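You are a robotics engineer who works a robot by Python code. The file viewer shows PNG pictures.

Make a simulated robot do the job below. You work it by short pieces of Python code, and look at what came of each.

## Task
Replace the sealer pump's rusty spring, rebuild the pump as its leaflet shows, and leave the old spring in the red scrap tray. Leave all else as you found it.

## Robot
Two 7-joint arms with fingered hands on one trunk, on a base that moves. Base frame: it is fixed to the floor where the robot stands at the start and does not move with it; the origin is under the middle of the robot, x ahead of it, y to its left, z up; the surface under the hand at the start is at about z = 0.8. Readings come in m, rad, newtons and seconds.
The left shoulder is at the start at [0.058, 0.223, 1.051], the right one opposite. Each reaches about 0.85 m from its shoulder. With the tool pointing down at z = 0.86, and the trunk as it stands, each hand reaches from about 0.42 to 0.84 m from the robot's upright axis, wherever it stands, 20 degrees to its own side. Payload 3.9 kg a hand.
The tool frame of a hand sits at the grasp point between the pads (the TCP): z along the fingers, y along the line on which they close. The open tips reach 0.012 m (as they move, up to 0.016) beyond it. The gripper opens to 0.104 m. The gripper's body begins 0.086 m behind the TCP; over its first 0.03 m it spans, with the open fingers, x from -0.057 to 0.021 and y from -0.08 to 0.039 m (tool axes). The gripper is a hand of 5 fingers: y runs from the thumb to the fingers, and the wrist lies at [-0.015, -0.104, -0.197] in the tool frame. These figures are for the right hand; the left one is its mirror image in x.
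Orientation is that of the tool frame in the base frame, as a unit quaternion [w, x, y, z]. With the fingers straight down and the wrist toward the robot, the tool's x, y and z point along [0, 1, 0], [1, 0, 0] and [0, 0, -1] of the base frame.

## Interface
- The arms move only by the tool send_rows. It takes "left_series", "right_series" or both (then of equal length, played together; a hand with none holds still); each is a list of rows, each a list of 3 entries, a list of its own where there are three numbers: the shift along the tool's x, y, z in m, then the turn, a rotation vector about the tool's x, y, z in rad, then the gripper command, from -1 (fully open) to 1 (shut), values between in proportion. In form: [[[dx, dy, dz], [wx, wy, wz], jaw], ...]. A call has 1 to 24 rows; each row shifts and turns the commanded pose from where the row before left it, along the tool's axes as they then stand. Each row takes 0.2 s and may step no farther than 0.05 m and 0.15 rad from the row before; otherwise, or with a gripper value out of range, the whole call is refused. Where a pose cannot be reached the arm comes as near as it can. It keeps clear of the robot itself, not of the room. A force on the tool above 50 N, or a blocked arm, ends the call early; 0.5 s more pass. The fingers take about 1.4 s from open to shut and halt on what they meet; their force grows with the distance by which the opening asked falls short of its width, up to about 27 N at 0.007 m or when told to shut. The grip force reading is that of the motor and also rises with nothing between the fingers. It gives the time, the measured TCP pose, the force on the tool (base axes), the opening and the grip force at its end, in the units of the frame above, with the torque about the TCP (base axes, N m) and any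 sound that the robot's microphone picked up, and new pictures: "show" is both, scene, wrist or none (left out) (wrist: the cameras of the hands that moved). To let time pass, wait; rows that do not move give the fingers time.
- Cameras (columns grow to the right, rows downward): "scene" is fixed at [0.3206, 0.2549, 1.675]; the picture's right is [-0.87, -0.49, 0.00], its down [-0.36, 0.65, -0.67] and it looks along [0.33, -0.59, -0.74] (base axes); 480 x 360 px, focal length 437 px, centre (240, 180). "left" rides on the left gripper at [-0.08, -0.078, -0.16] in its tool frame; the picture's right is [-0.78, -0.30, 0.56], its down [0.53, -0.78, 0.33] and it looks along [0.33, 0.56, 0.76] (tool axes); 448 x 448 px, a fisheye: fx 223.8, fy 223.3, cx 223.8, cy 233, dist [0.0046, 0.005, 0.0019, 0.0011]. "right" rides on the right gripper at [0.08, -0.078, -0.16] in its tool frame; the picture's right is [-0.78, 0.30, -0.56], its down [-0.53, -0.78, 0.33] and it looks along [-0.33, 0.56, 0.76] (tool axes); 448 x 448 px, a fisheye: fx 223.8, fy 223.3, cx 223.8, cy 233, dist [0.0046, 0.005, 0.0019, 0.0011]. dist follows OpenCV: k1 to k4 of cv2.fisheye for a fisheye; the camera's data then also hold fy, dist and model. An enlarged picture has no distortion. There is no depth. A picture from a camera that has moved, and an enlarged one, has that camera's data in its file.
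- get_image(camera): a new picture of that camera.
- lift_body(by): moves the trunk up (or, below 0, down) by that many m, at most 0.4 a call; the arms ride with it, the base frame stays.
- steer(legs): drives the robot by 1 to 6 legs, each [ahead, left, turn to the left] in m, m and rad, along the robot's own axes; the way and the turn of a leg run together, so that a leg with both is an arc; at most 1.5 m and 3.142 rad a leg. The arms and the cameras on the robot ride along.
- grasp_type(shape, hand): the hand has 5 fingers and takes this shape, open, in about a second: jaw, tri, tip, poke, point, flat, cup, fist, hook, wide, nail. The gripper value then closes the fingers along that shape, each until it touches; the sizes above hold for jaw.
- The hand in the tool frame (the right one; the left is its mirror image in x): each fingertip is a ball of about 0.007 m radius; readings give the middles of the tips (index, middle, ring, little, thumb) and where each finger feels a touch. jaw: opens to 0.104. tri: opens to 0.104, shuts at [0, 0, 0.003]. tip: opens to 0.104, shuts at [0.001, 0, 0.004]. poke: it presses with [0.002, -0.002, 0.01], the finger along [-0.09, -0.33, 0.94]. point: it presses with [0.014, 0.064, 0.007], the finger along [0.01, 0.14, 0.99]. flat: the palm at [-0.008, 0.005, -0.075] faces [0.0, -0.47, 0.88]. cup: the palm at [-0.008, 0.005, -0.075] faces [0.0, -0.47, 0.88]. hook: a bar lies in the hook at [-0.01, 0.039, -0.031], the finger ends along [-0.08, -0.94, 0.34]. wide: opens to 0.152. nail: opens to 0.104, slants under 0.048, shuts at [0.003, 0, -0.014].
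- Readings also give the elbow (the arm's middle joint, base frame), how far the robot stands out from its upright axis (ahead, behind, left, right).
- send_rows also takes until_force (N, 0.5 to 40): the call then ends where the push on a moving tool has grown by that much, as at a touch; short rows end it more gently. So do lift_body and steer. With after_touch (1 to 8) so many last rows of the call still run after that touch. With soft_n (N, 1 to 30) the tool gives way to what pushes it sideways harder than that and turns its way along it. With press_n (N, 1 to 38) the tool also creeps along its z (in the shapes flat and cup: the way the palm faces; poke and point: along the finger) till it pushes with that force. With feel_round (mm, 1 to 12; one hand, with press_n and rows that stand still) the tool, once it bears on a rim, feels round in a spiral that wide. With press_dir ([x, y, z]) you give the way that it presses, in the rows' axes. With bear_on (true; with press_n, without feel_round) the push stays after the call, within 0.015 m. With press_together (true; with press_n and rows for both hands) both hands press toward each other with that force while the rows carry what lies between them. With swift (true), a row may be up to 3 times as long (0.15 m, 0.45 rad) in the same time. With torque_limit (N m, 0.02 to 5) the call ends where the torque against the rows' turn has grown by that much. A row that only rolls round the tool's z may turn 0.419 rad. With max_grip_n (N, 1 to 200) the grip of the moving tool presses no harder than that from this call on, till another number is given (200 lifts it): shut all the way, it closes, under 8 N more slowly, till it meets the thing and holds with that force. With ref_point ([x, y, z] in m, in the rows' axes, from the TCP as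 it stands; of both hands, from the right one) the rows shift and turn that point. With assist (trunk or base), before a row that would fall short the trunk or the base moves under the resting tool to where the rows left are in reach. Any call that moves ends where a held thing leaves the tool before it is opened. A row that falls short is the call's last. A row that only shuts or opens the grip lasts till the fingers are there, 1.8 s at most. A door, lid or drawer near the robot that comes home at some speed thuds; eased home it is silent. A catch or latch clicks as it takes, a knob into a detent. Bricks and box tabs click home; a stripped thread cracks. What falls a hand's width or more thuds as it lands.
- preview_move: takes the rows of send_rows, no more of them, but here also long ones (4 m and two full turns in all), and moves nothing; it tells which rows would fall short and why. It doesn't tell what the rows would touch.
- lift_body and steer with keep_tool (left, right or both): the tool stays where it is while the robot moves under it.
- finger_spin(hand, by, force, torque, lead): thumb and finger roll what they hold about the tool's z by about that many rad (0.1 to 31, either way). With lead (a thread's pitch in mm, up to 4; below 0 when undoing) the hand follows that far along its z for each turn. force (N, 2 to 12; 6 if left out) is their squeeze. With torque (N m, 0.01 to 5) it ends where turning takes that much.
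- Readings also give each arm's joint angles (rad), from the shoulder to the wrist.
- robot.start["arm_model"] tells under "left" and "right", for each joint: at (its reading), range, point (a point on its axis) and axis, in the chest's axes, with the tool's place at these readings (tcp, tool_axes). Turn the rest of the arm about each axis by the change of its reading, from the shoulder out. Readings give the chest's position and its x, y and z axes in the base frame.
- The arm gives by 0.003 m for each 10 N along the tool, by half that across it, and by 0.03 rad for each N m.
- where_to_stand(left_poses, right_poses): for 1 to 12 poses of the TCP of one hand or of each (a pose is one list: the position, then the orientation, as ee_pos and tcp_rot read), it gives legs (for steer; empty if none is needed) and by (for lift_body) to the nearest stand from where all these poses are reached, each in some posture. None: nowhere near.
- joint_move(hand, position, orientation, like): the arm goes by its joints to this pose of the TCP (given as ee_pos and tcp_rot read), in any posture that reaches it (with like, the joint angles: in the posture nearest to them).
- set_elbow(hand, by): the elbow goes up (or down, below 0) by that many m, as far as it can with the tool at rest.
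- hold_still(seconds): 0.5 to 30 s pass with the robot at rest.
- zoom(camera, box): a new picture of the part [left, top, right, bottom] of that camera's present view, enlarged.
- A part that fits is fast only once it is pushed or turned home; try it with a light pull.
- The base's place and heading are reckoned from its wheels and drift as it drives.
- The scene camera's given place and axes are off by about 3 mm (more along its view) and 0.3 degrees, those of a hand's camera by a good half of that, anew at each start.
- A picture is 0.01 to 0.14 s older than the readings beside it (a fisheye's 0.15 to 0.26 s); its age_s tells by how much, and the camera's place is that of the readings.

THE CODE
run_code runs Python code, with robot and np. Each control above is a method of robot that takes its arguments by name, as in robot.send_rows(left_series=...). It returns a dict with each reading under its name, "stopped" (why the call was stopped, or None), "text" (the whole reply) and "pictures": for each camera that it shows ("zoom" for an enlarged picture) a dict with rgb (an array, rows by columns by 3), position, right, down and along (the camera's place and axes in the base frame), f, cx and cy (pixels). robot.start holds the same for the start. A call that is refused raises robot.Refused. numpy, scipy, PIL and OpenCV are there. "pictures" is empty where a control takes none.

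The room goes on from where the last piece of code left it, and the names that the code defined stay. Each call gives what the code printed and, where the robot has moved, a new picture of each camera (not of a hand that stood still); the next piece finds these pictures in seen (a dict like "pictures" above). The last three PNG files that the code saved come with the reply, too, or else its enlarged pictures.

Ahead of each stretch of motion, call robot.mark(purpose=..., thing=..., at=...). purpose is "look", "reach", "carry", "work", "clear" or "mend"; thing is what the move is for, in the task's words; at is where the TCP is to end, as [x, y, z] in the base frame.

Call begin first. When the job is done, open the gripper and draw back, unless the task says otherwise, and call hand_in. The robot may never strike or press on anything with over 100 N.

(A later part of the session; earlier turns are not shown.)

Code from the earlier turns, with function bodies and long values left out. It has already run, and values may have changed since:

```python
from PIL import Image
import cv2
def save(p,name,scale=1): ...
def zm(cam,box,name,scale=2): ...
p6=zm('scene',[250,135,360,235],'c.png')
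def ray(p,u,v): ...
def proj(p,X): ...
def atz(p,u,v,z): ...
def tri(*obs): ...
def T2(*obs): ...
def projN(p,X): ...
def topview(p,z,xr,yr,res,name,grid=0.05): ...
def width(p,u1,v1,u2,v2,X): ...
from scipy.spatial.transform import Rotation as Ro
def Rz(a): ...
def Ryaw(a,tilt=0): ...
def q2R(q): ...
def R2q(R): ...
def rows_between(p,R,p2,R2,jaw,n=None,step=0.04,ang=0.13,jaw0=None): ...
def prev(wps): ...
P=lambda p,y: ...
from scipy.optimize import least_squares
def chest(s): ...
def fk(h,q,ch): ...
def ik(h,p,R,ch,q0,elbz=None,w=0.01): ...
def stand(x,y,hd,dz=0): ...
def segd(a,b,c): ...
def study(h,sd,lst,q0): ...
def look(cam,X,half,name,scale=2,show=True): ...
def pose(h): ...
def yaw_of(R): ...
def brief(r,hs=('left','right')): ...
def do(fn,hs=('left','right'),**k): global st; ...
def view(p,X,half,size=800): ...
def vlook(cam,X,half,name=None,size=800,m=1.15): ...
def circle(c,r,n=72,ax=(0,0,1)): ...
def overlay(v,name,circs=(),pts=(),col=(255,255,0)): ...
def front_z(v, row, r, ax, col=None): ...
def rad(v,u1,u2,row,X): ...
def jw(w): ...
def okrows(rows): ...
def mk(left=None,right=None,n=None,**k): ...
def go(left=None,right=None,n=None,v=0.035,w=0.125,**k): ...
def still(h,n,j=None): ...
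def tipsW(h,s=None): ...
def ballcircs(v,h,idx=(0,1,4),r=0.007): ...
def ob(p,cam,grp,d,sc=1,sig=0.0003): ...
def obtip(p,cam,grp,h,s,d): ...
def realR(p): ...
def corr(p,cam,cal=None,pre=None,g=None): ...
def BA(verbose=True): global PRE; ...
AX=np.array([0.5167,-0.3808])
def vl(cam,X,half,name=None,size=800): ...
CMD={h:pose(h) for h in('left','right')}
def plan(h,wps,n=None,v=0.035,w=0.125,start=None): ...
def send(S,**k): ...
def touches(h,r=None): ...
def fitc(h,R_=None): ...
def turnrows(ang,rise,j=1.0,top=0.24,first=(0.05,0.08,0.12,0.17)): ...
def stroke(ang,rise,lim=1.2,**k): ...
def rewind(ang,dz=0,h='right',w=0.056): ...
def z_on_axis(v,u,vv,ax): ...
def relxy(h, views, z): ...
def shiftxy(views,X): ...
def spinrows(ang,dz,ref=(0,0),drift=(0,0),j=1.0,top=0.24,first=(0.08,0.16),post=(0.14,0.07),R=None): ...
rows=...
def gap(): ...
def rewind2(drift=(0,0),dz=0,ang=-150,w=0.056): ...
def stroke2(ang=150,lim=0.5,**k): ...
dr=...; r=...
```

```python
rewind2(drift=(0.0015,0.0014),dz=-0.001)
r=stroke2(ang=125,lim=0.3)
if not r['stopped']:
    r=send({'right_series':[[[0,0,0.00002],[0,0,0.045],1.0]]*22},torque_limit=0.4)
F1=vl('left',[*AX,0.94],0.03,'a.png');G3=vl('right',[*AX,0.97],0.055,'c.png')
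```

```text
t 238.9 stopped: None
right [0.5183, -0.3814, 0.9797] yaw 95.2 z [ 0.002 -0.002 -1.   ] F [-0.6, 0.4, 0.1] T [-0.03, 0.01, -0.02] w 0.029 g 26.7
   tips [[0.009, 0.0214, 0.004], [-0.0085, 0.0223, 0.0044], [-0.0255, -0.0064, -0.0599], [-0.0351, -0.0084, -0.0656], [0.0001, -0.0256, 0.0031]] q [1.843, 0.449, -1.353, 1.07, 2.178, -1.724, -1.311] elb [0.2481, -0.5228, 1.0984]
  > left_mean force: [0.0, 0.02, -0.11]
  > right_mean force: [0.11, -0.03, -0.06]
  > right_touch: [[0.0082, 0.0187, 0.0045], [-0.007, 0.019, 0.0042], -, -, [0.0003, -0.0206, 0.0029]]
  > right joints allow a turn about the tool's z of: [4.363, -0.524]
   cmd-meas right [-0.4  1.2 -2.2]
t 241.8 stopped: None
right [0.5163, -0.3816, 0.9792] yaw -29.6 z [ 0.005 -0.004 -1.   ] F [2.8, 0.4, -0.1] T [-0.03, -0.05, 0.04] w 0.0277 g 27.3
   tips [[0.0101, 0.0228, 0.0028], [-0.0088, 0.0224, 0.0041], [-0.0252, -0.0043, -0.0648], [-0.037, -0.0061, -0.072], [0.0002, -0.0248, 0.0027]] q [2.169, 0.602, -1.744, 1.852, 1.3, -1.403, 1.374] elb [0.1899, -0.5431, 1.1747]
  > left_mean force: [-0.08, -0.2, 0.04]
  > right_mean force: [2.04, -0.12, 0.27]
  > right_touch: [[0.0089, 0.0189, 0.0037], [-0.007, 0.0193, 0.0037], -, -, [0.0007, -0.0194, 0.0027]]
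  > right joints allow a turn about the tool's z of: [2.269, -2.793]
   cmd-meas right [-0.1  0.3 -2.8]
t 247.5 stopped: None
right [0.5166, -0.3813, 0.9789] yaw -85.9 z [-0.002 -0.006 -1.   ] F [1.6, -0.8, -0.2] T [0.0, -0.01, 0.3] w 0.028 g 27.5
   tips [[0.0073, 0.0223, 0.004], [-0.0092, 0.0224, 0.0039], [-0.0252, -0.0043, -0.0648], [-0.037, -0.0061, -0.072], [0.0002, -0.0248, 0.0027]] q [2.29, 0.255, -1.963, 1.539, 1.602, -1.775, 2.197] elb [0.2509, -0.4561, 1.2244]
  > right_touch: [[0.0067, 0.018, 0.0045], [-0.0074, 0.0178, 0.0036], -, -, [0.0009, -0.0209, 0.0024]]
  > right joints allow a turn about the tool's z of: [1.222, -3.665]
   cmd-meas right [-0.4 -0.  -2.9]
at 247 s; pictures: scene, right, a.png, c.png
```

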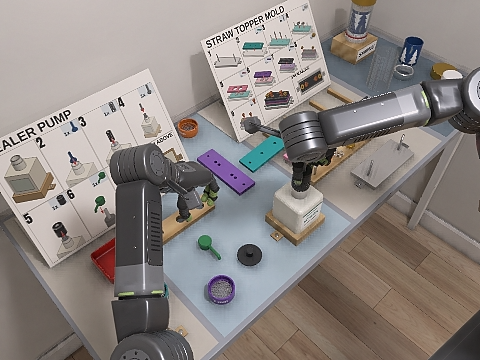

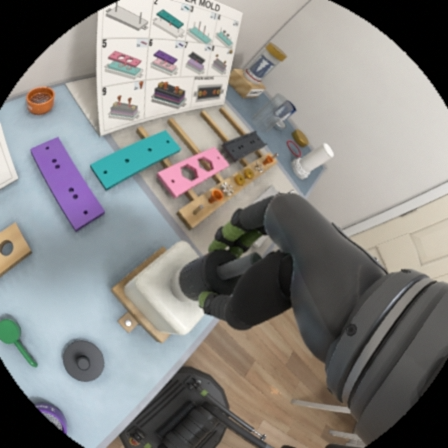

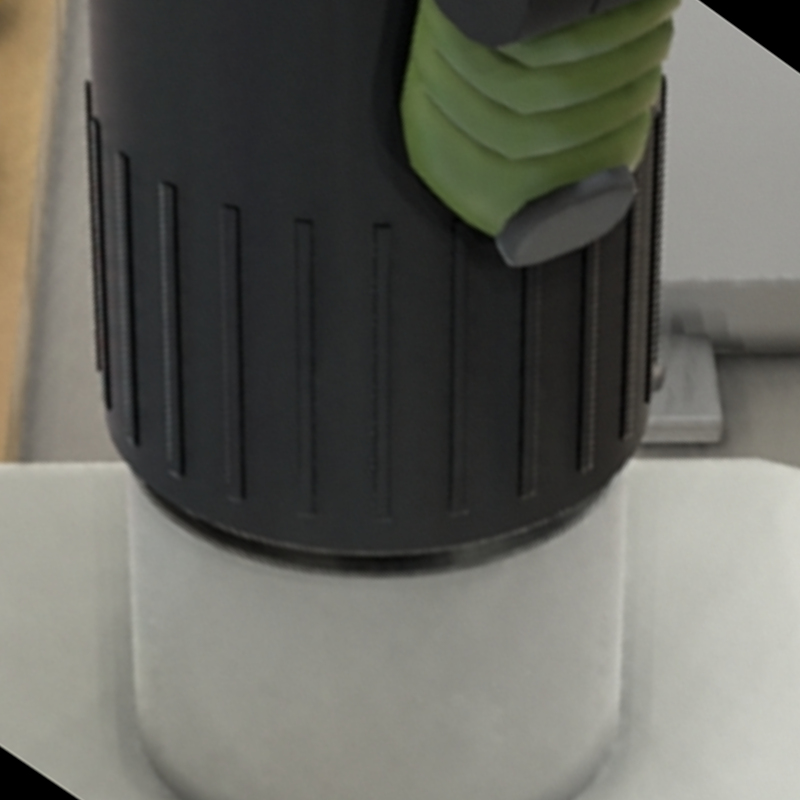

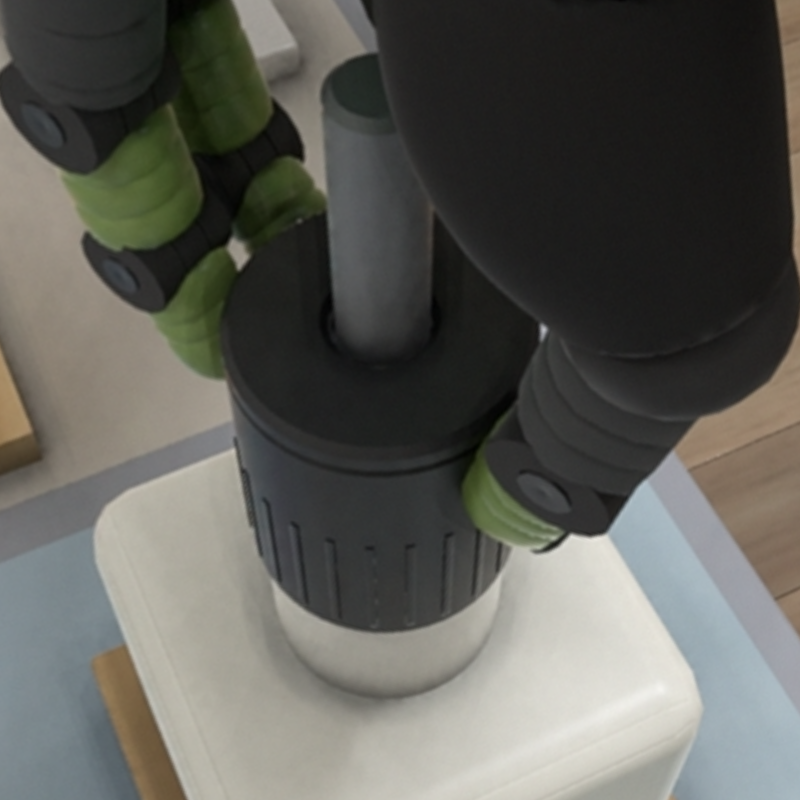

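```python
r=send({'right_series':[[[0,0,0],[0,0,0.015],1.0]]*8},torque_limit=0.15)
F1=vl('left',[*AX,0.94],0.03,'a.png')
```

```text
t 249.8 stopped: None
right [0.5165, -0.3812, 0.9787] yaw -92.9 z [-0.    -0.004 -1.   ] F [1.7, -0.9, 0.0] T [-0.04, -0.04, 0.36] w 0.0268 g 27.0
   tips [[0.0112, 0.021, 0.0036], [-0.0077, 0.0225, 0.0032], [-0.0252, -0.0043, -0.0648], [-0.037, -0.0061, -0.072], [0.0, -0.0254, 0.0026]] q [2.274, 0.223, -1.965, 1.477, 1.642, -1.829, 2.276] elb [0.2603, -0.4508, 1.2202]
  > right_touch: [[0.0092, 0.0182, 0.0042], [-0.0073, 0.0182, 0.0037], -, -, [-0.0006, -0.0208, 0.0028]]
  > right joints allow a turn about the tool's z of: [1.047, -3.84]
   cmd-meas right [-0.3 -0.1 -2.7]
at 250 s; pictures: scene, right, a.png
```

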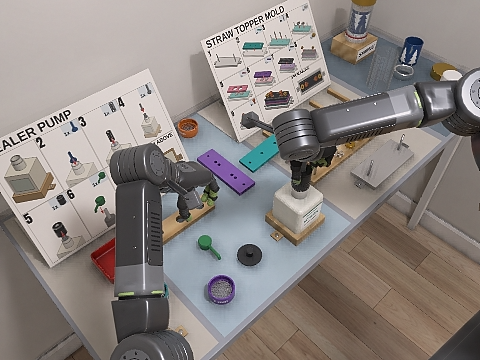

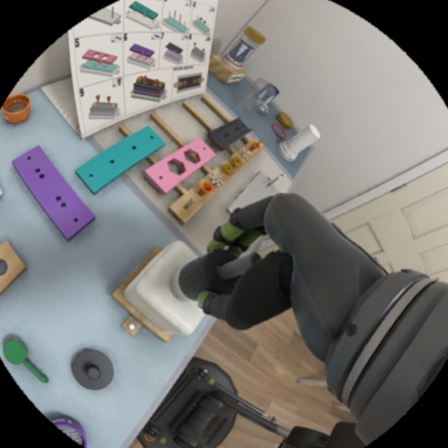

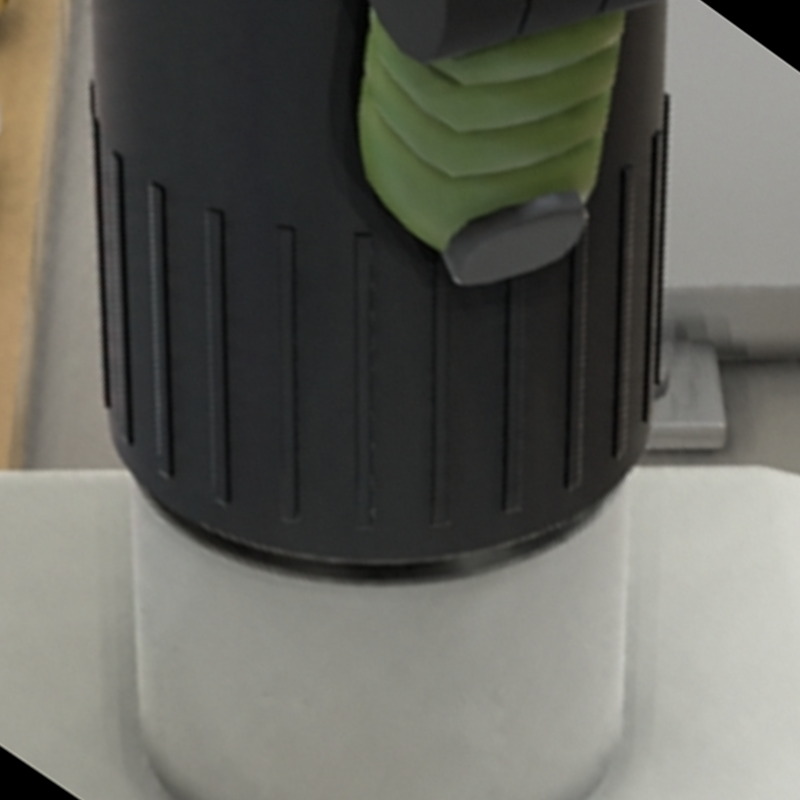

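```python
CMD['right']=(pose('right')[0],Ryaw(-93))
robot.mark(purpose='clear',thing='pump collar',at=[0.415,-0.52,1.055])
send(still('right',1,jw(0.062)))
robot.mark(purpose='reach',thing='pump head',at=[0.6705,-0.2135,0.8195])
c=CMD['right'][0];CMD['left']=(pose('left')[0],Ryaw(-100))
go(right=[(c+[0,0,0.045],Ryaw(-80)),(c+[0,0,0.078],Ryaw(-65)),([0.47,-0.445,1.068],Ryaw(-20)),([0.415,-0.52,1.055],Ryaw(15))],
   left=[([0.6705,-0.2135,0.87],None,jw(0.052)),([0.6705,-0.2135,0.8195],None)])
send(still('left',1))
H1=vl('left',[0.6705,-0.2135,0.817],0.05,'a.png');H3=vl('right',[0.6705,-0.2135,0.817],0.06,'b.png');G3=vl('right',[*AX,0.98],0.07,'c.png')
```

```text
t 252.1 stopped: None
right [0.5158, -0.382, 0.977] yaw -93.4 z [-0.    -0.004 -1.   ] F [0.5, 0.8, -0.4] T [0.01, -0.01, 0.0] w 0.0633 g 0.1
   tips [[0.0085, 0.0382, 0.0045], [-0.0087, 0.0382, 0.0048], [-0.0248, -0.0067, -0.0557], [-0.0363, -0.0096, -0.0612], [-0.0003, -0.0387, 0.0026]] q [2.272, 0.222, -1.967, 1.473, 1.644, -1.833, 2.283] elb [0.2585, -0.4477, 1.2207]
  > left_mean force: [0.11, -0.04, -0.01]
  > right_mean force: [0.81, -0.2, 0.08]
  > right joints allow a turn about the tool's z of: [1.047, -3.84]
   cmd-meas right [0.7 0.8 1.7]
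t 256.7 stopped: None
left [0.6701, -0.214, 0.8198] yaw -100.1 z [-0.002 -0.002 -1.   ] F [-0.7, -0.1, 0.1] T [-0.01, 0.0, 0.01] w 0.0505 g 0.0
   tips [[-0.0088, 0.0323, 0.0042], [0.0092, 0.0336, 0.0043], [0.0254, -0.0072, -0.0549], [0.0366, -0.0077, -0.0617], [0.0013, -0.0324, 0.0029]] q [1.368, 0.452, -0.962, 1.175, 1.529, -1.346, -0.764] elb [0.5217, 0.1224, 0.9536]
right [0.4138, -0.521, 1.054] yaw 14.3 z [ 0.006 -0.002 -1.   ] F [0.4, 0.1, -0.2] T [0.02, 0.05, 0.02] w 0.0634 g 0.0
   tips [[0.0085, 0.0382, 0.0045], [-0.0087, 0.0382, 0.0048], [-0.0248, -0.0067, -0.0557], [-0.0363, -0.0096, -0.0612], [-0.0003, -0.0387, 0.0026]] q [2.286, 1.117, -1.637, 1.712, 1.892, -1.302, -0.023] elb [0.0373, -0.6026, 1.1317]
  > left joints allow a turn about the tool's z of: [0.698, -3.316]
  > right joints allow a turn about the tool's z of: [2.967, -1.571]
   cmd-meas left [ 0.4  0.5 -0.3]
   cmd-meas right [1.2 1.  1. ]
t 257.0 stopped: None
left [0.6701, -0.214, 0.8199] yaw -100.1 z [-0.002 -0.002 -1.   ] F [-0.9, 0.0, 0.0] T [0.0, -0.02, 0.0] w 0.0505 g 0.1
   tips [[-0.0088, 0.0323, 0.0042], [0.0092, 0.0336, 0.0043], [0.0254, -0.0072, -0.0549], [0.0366, -0.0077, -0.0617], [0.0013, -0.0324, 0.0029]] q [1.368, 0.452, -0.962, 1.175, 1.529, -1.346, -0.764] elb [0.5217, 0.1224, 0.9536]
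  > left_mean force: [0.37, -0.05, 0.31]
  > right_mean force: [-0.1, -0.19, 0.63]
  > left joints allow a turn about the tool's z of: [0.698, -3.316]
   cmd-meas left [ 0.4  0.5 -0.4]
at 257 s; pictures: scene, right, left, a.png, b.png, c.png
```

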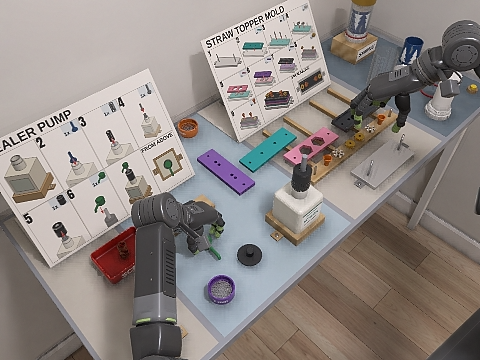

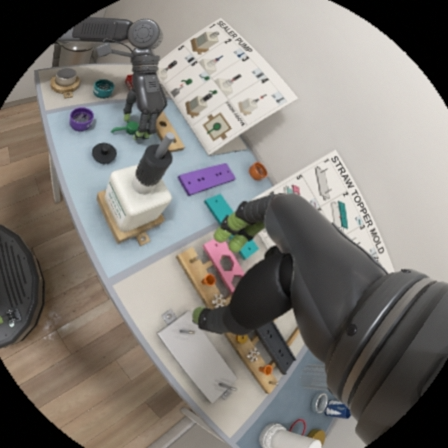

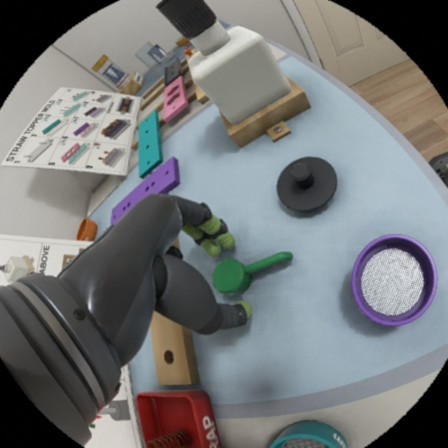

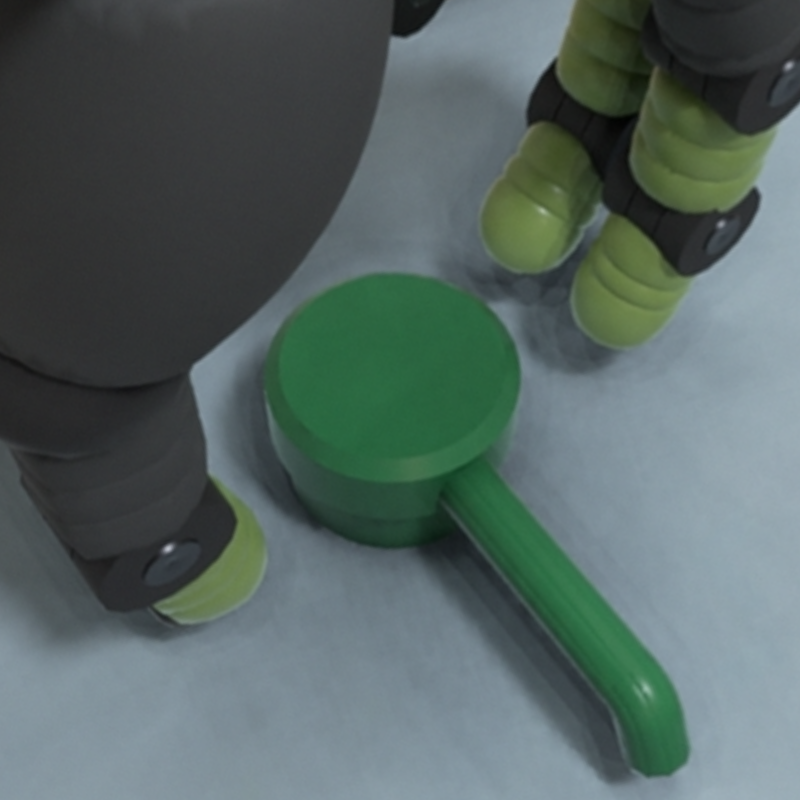

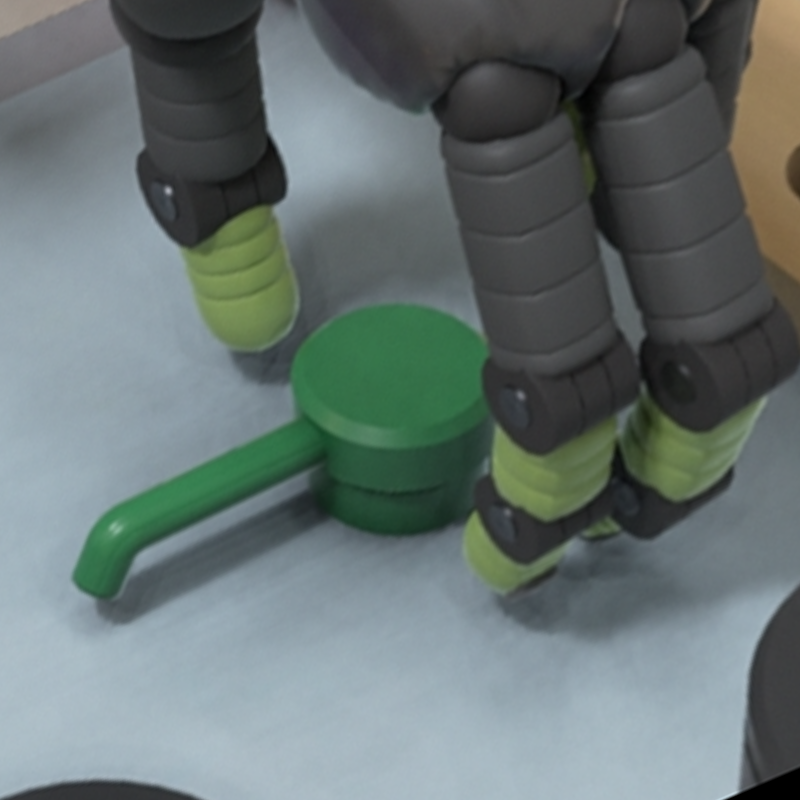

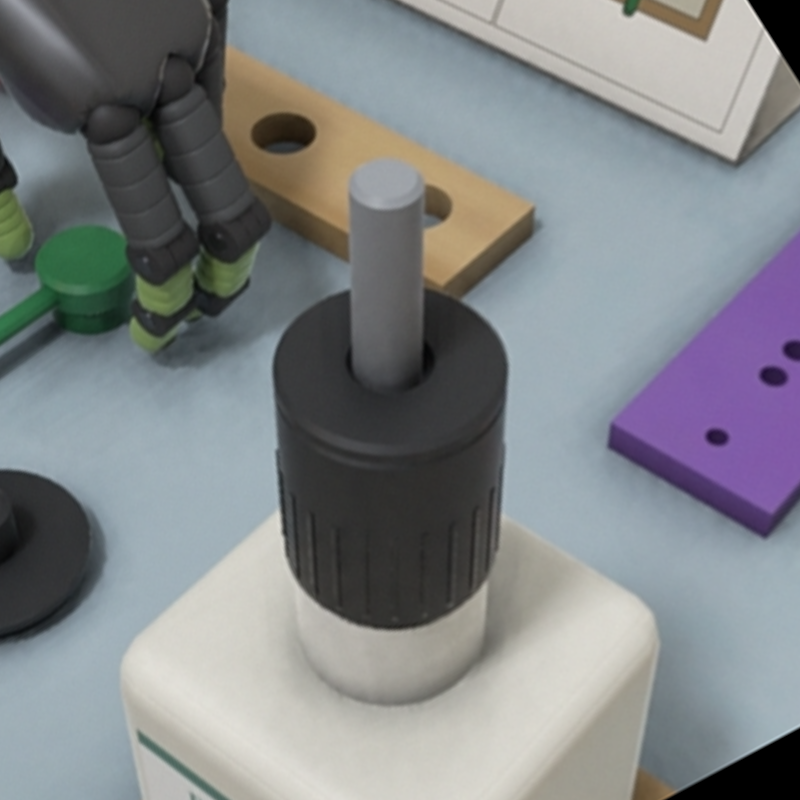

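```python
p6b=robot.zoom(camera='scene',box=[250,135,360,235])['pictures']['zoom']
a=np.asarray(p6['rgb']).astype(np.uint8)[90:215,180:285];b=np.asarray(p6b['rgb']).astype(np.uint8)[90:215,180:285]
Image.fromarray(np.hstack([a,b])).resize((210*5,125*5),Image.BICUBIC).save('a.png')
def edge(im,c,r0,r1):
    g=np.asarray(im).astype(float).mean(2)[r0:r1,c];lo,hi=g[:3].mean(),g[-3:].mean();return r0+((g-hi)/(lo-hi)).sum()
for c in (199,203,207,211):
    g=np.asarray(p6['rgb']).astype(float).mean(2)[180:212,c];r=180+int(np.argmax(np.diff(g)))
    print(c,r,round(edge(p6['rgb'],c,r-5,r+6),2),round(edge(p6b['rgb'],c,r-5,r+6),2))
x=relxy('left',[(H1,{0:(623,297),1:(531,223),4:(206,562)},392),(H3,{4:(249,305),0:(512,545)},396)],0.816)
```

```text
199 195 195.2 196.46
203 197 198.3 198.32
207 200 200.98 201.03
211 202 203.03 203.05
  shift [-0.6  1.8] [array([-5., -6.]), array([-4.,  0.]), array([ 7., 11.])]
  shift [-6.9  3.1] [array([-10.,   7.]), array([-4., -0.])]
  res mm [-0.  0.]
  xy [ 0.6715 -0.2133] tool [ 0.0013 -0.0009  0.0039]
at 257 s; pictures: a.png
```

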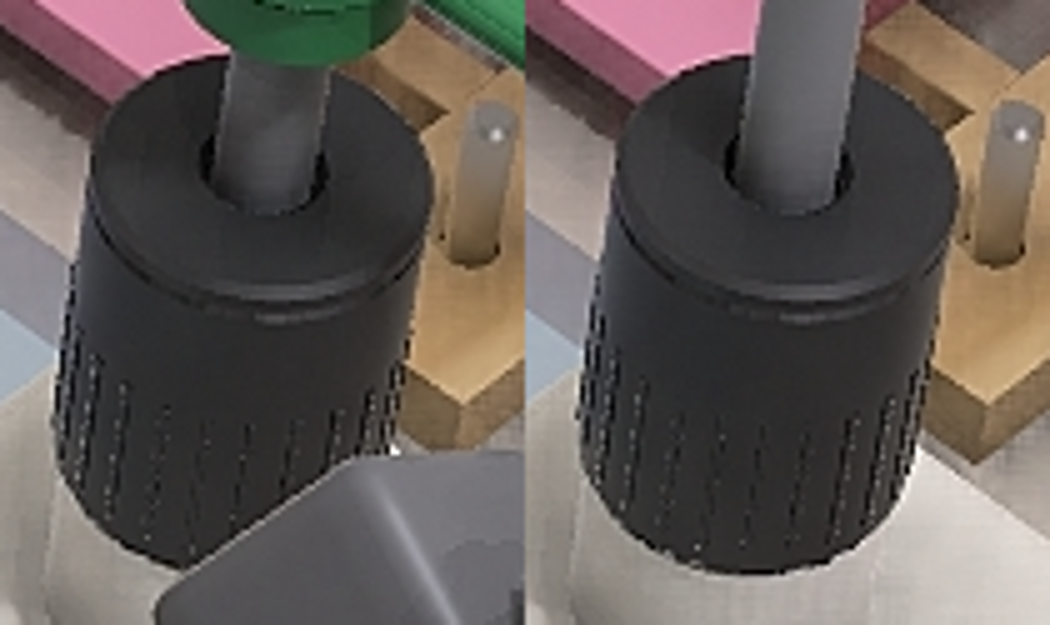

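```python
send({'left_series':[[[0.0013,-0.001,0],[0,0,0],jw(0.044)],[[0,0,0],[0,0,0],1.0]]},max_grip_n=200)
fitc('left')
robot.mark(purpose='carry',thing='pump head',at=[0.5167,-0.381,1.04])
c=CMD['left'][0]
go(left=[(c+[0,0,0.05],None),([0.625,-0.265,1.02],None),([0.54,-0.357,1.074],None),([0.5167,-0.381,1.06],None)],v=0.032)
send(still('left',2))
H1=vl('left',[*AX,1.035],0.05,'a.png');H2=vl('scene',[*AX,1.035],0.05,'b.png');H3=vl('right',[*AX,1.035],0.05,'c.png')
```

```text
t 258.7 stopped: None
left [0.672, -0.2126, 0.8195] yaw -100.1 z [-0.002 -0.002 -1.   ] F [0.0, -0.1, 0.7] T [-0.02, 0.0, 0.02] w 0.0249 g 16.2
   tips [[-0.0086, 0.0181, 0.0033], [0.0091, 0.0189, 0.0038], [0.0253, -0.0075, -0.056], [0.0366, -0.0077, -0.0617], [0.0002, -0.0217, 0.0025]] q [1.368, 0.456, -0.96, 1.171, 1.531, -1.347, -0.77] elb [0.5221, 0.125, 0.9526]
  > left_touch: [[-0.0076, 0.0134, 0.0044], [0.0069, 0.0144, 0.0041], -, -, [-0.0005, -0.0167, 0.0034]]
  > left joints allow a turn about the tool's z of: [0.698, -3.316]
   cmd-meas left [-0.  -0.1  0. ]
  centre tool [ 0.0006 -0.0005] r 0.0162 base [ 0.6727 -0.2122  0.8195]
  centre tool [ 0.0011 -0.0006] r 0.0211 base [ 0.6732 -0.2122  0.8195]
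t 262.2 stopped: None
left [0.5156, -0.3778, 1.0611] yaw -100.0 z [-0.004 -0.002 -1.   ] F [0.5, -0.8, -0.3] T [0.01, 0.0, 0.01] w 0.0229 g 20.4
   tips [[-0.0097, 0.0185, 0.0036], [0.0084, 0.0192, 0.003], [0.0254, -0.0052, -0.0657], [0.037, -0.0068, -0.0704], [-0.0003, -0.0201, 0.0019]] q [1.847, 0.007, -0.965, 1.075, 1.532, -1.524, -0.237] elb [0.5012, -0.0239, 1.0992]
  > left_touch: [[-0.0085, 0.0141, 0.0038], [0.0078, 0.0157, 0.0023], -, -, [-0.0002, -0.0148, 0.0037]]
  > left joints allow a turn about the tool's z of: [0.698, -2.094]
   cmd-meas left [ 1.1 -3.2 -1.1]
t 262.9 stopped: None
left [0.5153, -0.3777, 1.0607] yaw -100.1 z [-0.002 -0.002 -1.   ] F [0.8, 0.3, -0.7] T [0.01, -0.01, 0.02] w 0.0226 g 20.6
   tips [[-0.0097, 0.0185, 0.0036], [0.0084, 0.0192, 0.003], [0.0254, -0.0052, -0.0657], [0.037, -0.0068, -0.0704], [-0.0001, -0.0203, 0.0026]] q [1.845, 0.009, -0.965, 1.079, 1.532, -1.524, -0.237] elb [0.4995, -0.0222, 1.0969]
  > left_mean force: [-0.18, 0.3, -0.16]
  > left_touch: [[-0.0081, 0.0143, 0.0037], [0.0087, 0.0151, 0.0028], -, -, [0.0001, -0.0151, 0.0025]]
  > right_mean force: [-0.06, -0.05, 0.09]
  > left joints allow a turn about the tool's z of: [0.698, -2.094]
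   cmd-meas left [ 1.4 -3.3 -0.7]
at 263 s; pictures: scene, left, a.png, b.png, c.png
```

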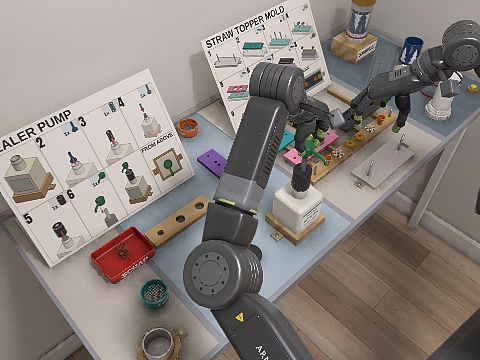

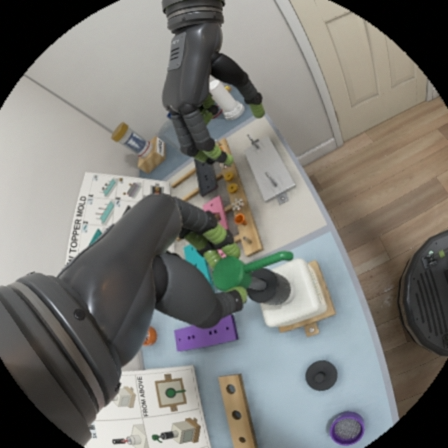

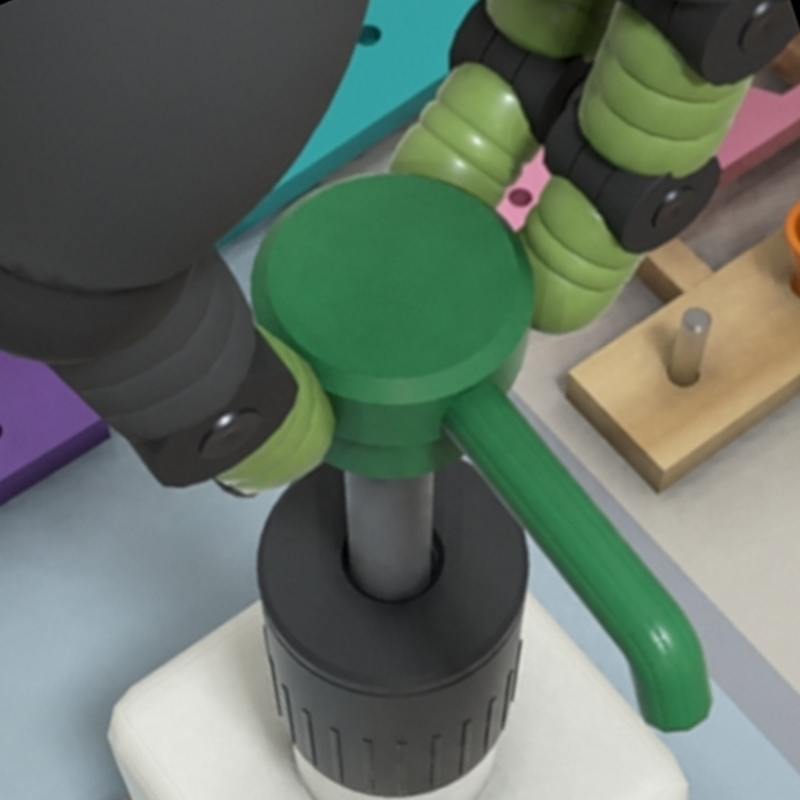

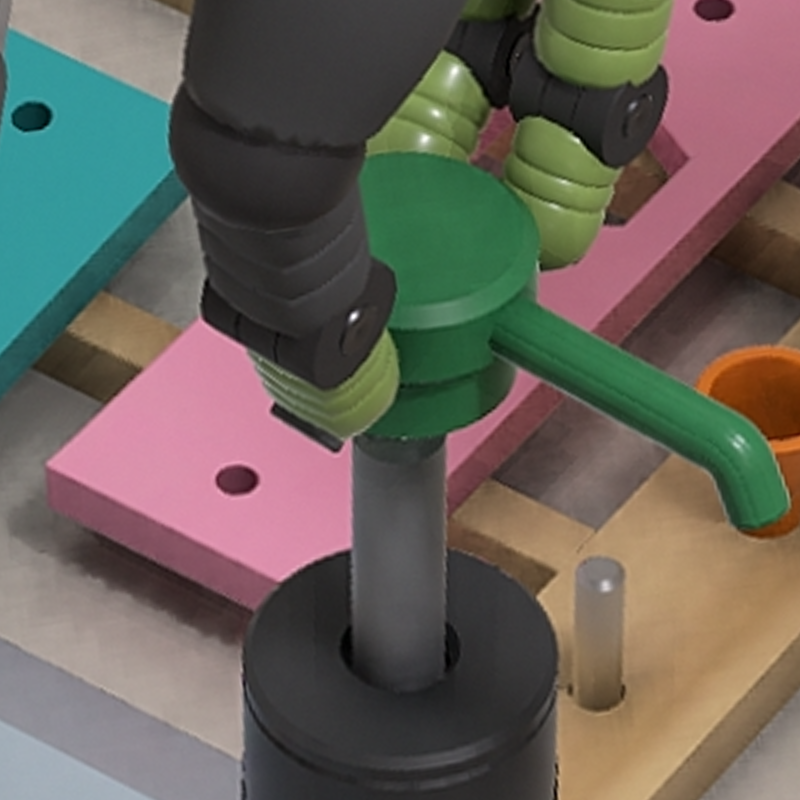

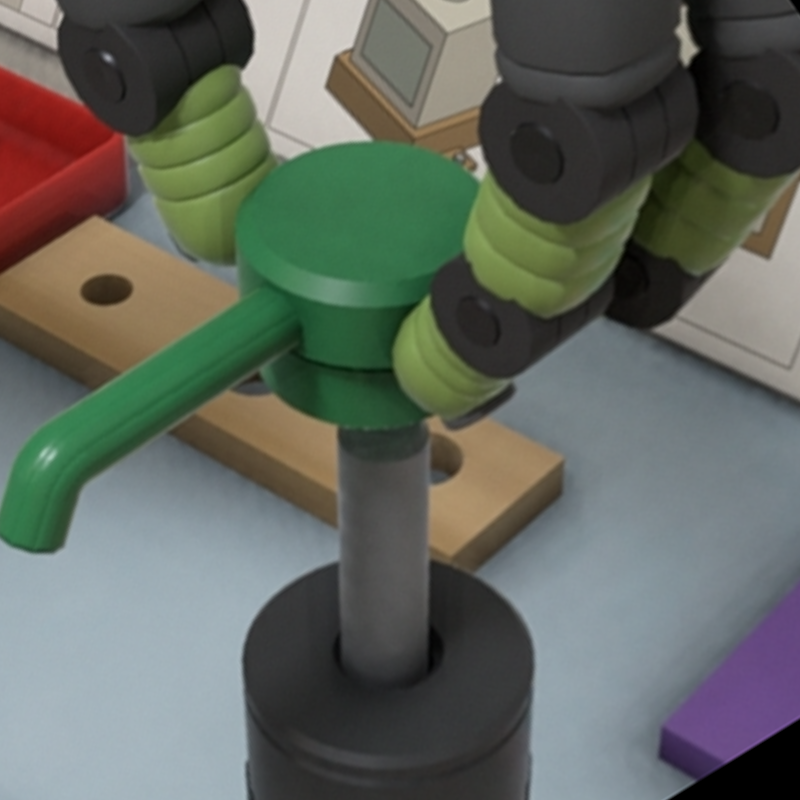

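```python
def hubcol(v,c0,c1,r0,r1,X):
    im=v['rgb'].astype(float);g=im[...,1]-(im[...,0]+im[...,2])/2
    pts=[]
    for c in range(c0,c1,3):
        col=cv2.GaussianBlur(g[r0:r1,c-1:c+2].mean(1)[:,None],(1,0),1,sigmaY=1.5)[:,0]
        pts.append((c+.5,r0+1+np.argmin(np.diff(col))))
    pts=np.array(pts)
    def f(x):
        C=np.array(X)+v['right']*x[0]+np.array([0,0,x[1]]);uv=projN(v,circle(C,0.0135,360));lo=uv[uv[:,1]>np.median(uv[:,1])];lo=lo[np.argsort(lo[:,0])]
        return np.interp(pts[:,0],lo[:,0],lo[:,1])-pts[:,1]
    s=least_squares(f,[0,0],x_scale=1e-3,loss='soft_l1',diff_step=None);C=np.array(X)+v['right']*s.x[0]+np.array([0,0,s.x[1]])
    print('hub',projN(v,C),'z',C[2],'rms',np.sqrt(np.mean(s.fun**2)));return projN(v,C)[0]
Xh=[*AX,1.042]
h1=hubcol(H1,335,455,455,490,Xh);h2=hubcol(H2,395,505,390,450,Xh);h3=hubcol(H3,278,418,385,440,Xh)
d=shiftxy([(H1,h1,388),(H2,h2,398.5),(H3,h3,383)],Xh)
print('spout',tri((H1,677,708),(H2,762,512),(H3,33,532)),'top',tri((H1,393,278),(H3,366,212)))
```

```text
hub [391.0842 382.7615] z 1.0390634757184354 rms 0.5568883578104099
hub [409.0815 362.2783] z 1.0415268707990437 rms 0.4430188137977321
hub [373.8675 357.1146] z 1.0418819689480214 rms 0.6934263970217917
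shift mm [ 1.3367 -0.7707] res [-0.28  0.27  0.08]
spout (array([ 0.4653, -0.3593,  1.0505]), [0.0011599944271541006, 0.0008975707071094681, 0.0005009640710629145]) top (array([ 0.5153, -0.3777,  1.0645]), [0.0008198321286712249, 0.0008198321286711428])
at 263 s; pictures: none, as the robot has not moved
```

```python
c=CMD['left'][0]+[*d,0]
go(left=[(c+[0,0,-0.006],Ryaw(-97.5))],n=3)
send(still('left',1))
H1=vl('left',[*AX,1.035],0.05,'a.png');H2=vl('scene',[*AX,1.035],0.05,'b.png');H3=vl('right',[*AX,1.035],0.05,'c.png')
Xh=[*AX,1.0355]
h1=hubcol(H1,340,455,475,515,Xh);h2=hubcol(H2,395,495,425,490,Xh);h3=hubcol(H3,290,425,425,485,Xh)
```

```text
t 263.8 stopped: None
left [0.5178, -0.3813, 1.0553] yaw -97.7 z [-0.    -0.006 -1.   ] F [1.0, -0.1, -0.1] T [0.0, 0.0, -0.01] w 0.0222 g 21.2
   tips [[-0.0087, 0.0174, 0.0037], [0.0084, 0.0192, 0.003], [0.0254, -0.0052, -0.0657], [0.0372, -0.0054, -0.07], [-0.0001, -0.0203, 0.0026]] q [1.834, 0.016, -0.976, 1.105, 1.506, -1.503, -0.19] elb [0.5017, -0.021, 1.0937]
  > left_touch: [[-0.008, 0.0147, 0.0041], [0.007, 0.0138, 0.0039], -, -, [0.0001, -0.0148, 0.0025]]
  > left joints allow a turn about the tool's z of: [0.698, -1.92]
   cmd-meas left [ 0.2 -0.5 -1.3]
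t 264.1 stopped: None
left [0.5178, -0.3815, 1.0552] yaw -97.7 z [-0.002 -0.006 -1.   ] F [0.0, -0.2, 0.5] T [0.0, 0.0, 0.0] w 0.0222 g 20.9
   tips [[-0.0087, 0.0174, 0.0037], [0.0084, 0.0192, 0.003], [0.0254, -0.0052, -0.0657], [0.0372, -0.0054, -0.07], [-0.0001, -0.0203, 0.0026]] q [1.834, 0.016, -0.976, 1.105, 1.506, -1.503, -0.19] elb [0.5017, -0.021, 1.0937]
  > left_mean force: [-0.46, -0.6, -0.32]
  > left_touch: [[-0.0078, 0.0136, 0.0039], [0.007, 0.0136, 0.0033], -, -, [0.0005, -0.0151, 0.0031]]
  > right_mean force: [0.21, 0.23, 0.21]
  > left joints allow a turn about the tool's z of: [0.698, -1.92]
   cmd-meas left [ 0.2 -0.3 -1.2]
hub [405.5836 407.2044] z 1.0332471633226457 rms 10.434476608523632
hub [399.9834 378.4893] z 1.0387298527615911 rms 7.214974569845129
hub [390.3179 382.6754] z 1.0378059495774337 rms 11.540166319743891
at 264 s; pictures: scene, left, a.png, b.png, c.png
```

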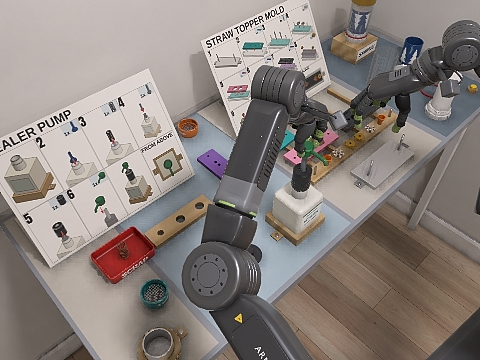

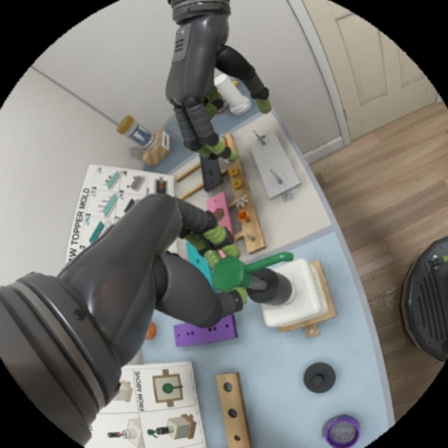

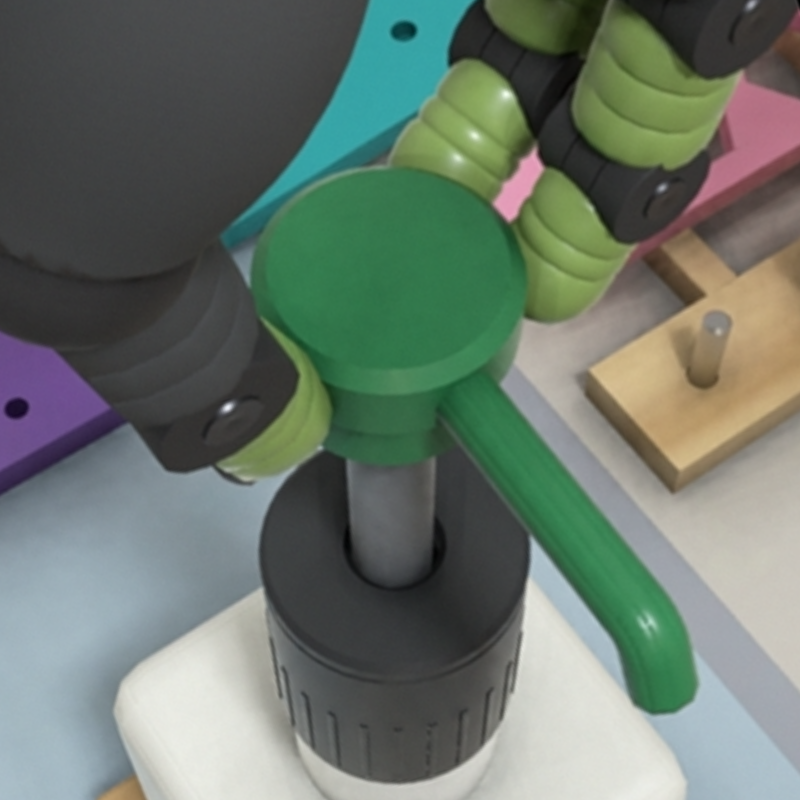

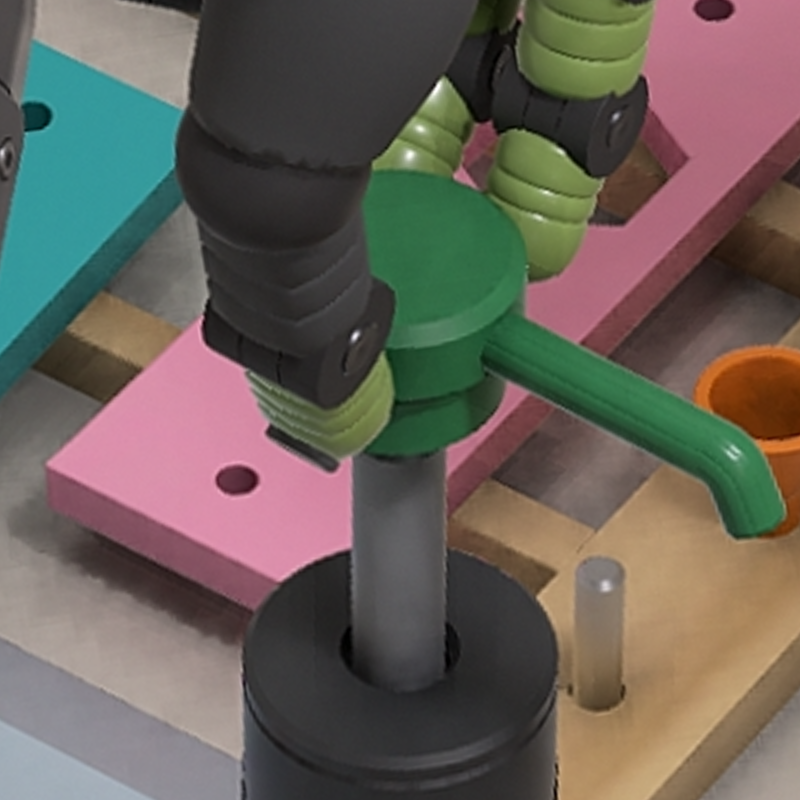

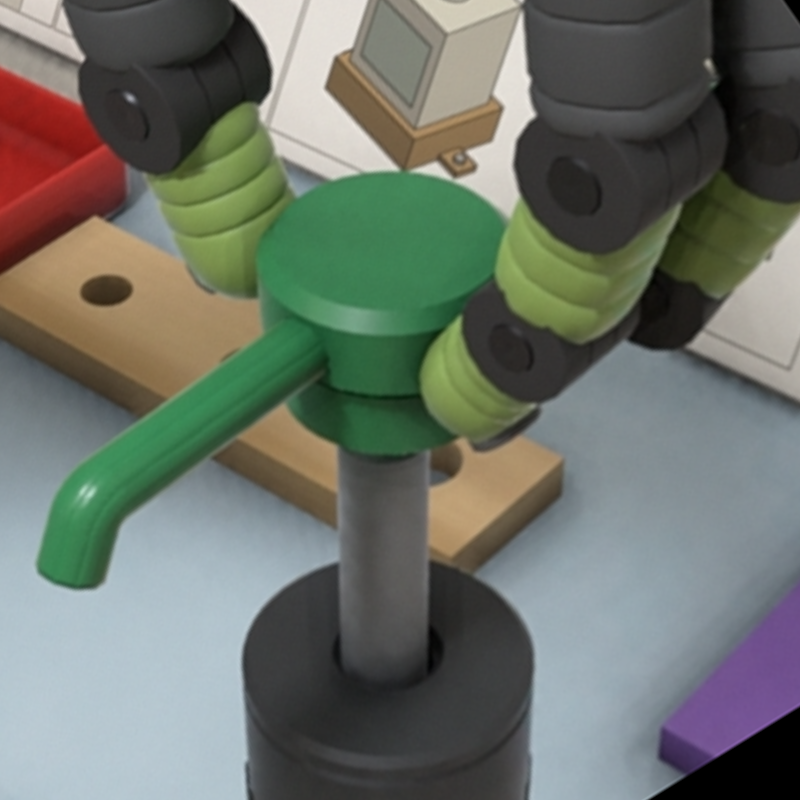

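```python
h1=hubcol(H1,335,450,438,478,Xh);h2=hubcol(H2,385,492,412,468,Xh);h3=hubcol(H3,300,445,415,466,Xh)
d=shiftxy([(H1,h1,391.5),(H2,h2,398.5),(H3,h3,383.5)],Xh)
```

```text
hub [388.579  367.6414] z 1.0425753813420398 rms 0.4295019548405898
hub [396.6832 379.222 ] z 1.0386031627648216 rms 0.5029776213250683
hub [393.001  382.5722] z 1.0378225512019592 rms 0.9378914134933831
shift mm [-0.7822  0.8649] res [-0.27  0.26  0.09]
at 264 s; pictures: none, as the robot has not moved
```

```python
robot.mark(purpose='work',thing='pump head',at=[0.517,-0.381,1.035])
R=CMD['left'][1];dt=R.T@np.array([*d,0])*0.8
rows=[[[dt[0],dt[1],0.001],[0,0,0],1.0]]+[[[0,0,0.0015],[0,0,0],1.0]]*14
send({'left_series':rows},until_force=6)
H1=vl('left',[*AX,1.02],0.05,'a.png');H2=vl('scene',[*AX,1.02],0.05,'b.png');H3=vl('right',[*AX,1.02],0.05,'c.png')
```

```text
t 267.2 stopped: stopped in row 13 (left hand): the force on the tool changed by as much as was asked; the commanded pose now lies on the row's line, as far along as the tool got
left [0.5171, -0.3807, 1.0429] yaw -97.7 z [-0.    -0.006 -1.   ] F [-0.7, -0.2, 0.8] T [-0.02, -0.03, 0.0] w 0.0221 g 27.0
   tips [[-0.0086, 0.0173, 0.0035], [0.009, 0.0174, 0.0029], [0.0254, -0.0052, -0.0657], [0.0372, -0.0054, -0.07], [-0.0008, -0.02, 0.0033]] q [1.815, 0.033, -1.002, 1.134, 1.511, -1.477, -0.182] elb [0.5035, -0.0174, 1.0874]
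  > left_touch: [[-0.0069, 0.0145, 0.0038], [0.0069, 0.0148, 0.0021], -, -, [-0.001, -0.0159, 0.0034]]
  > left joints allow a turn about the tool's z of: [0.698, -2.094]
  > stopped in row 13 (left hand): the force on the tool changed by as much as was asked; the commanded pose now lies on the row's line, as far along as the tool got
   cmd-meas left [0. 0. 0.]
at 267 s; pictures: scene, left, a.png, b.png, c.png
```

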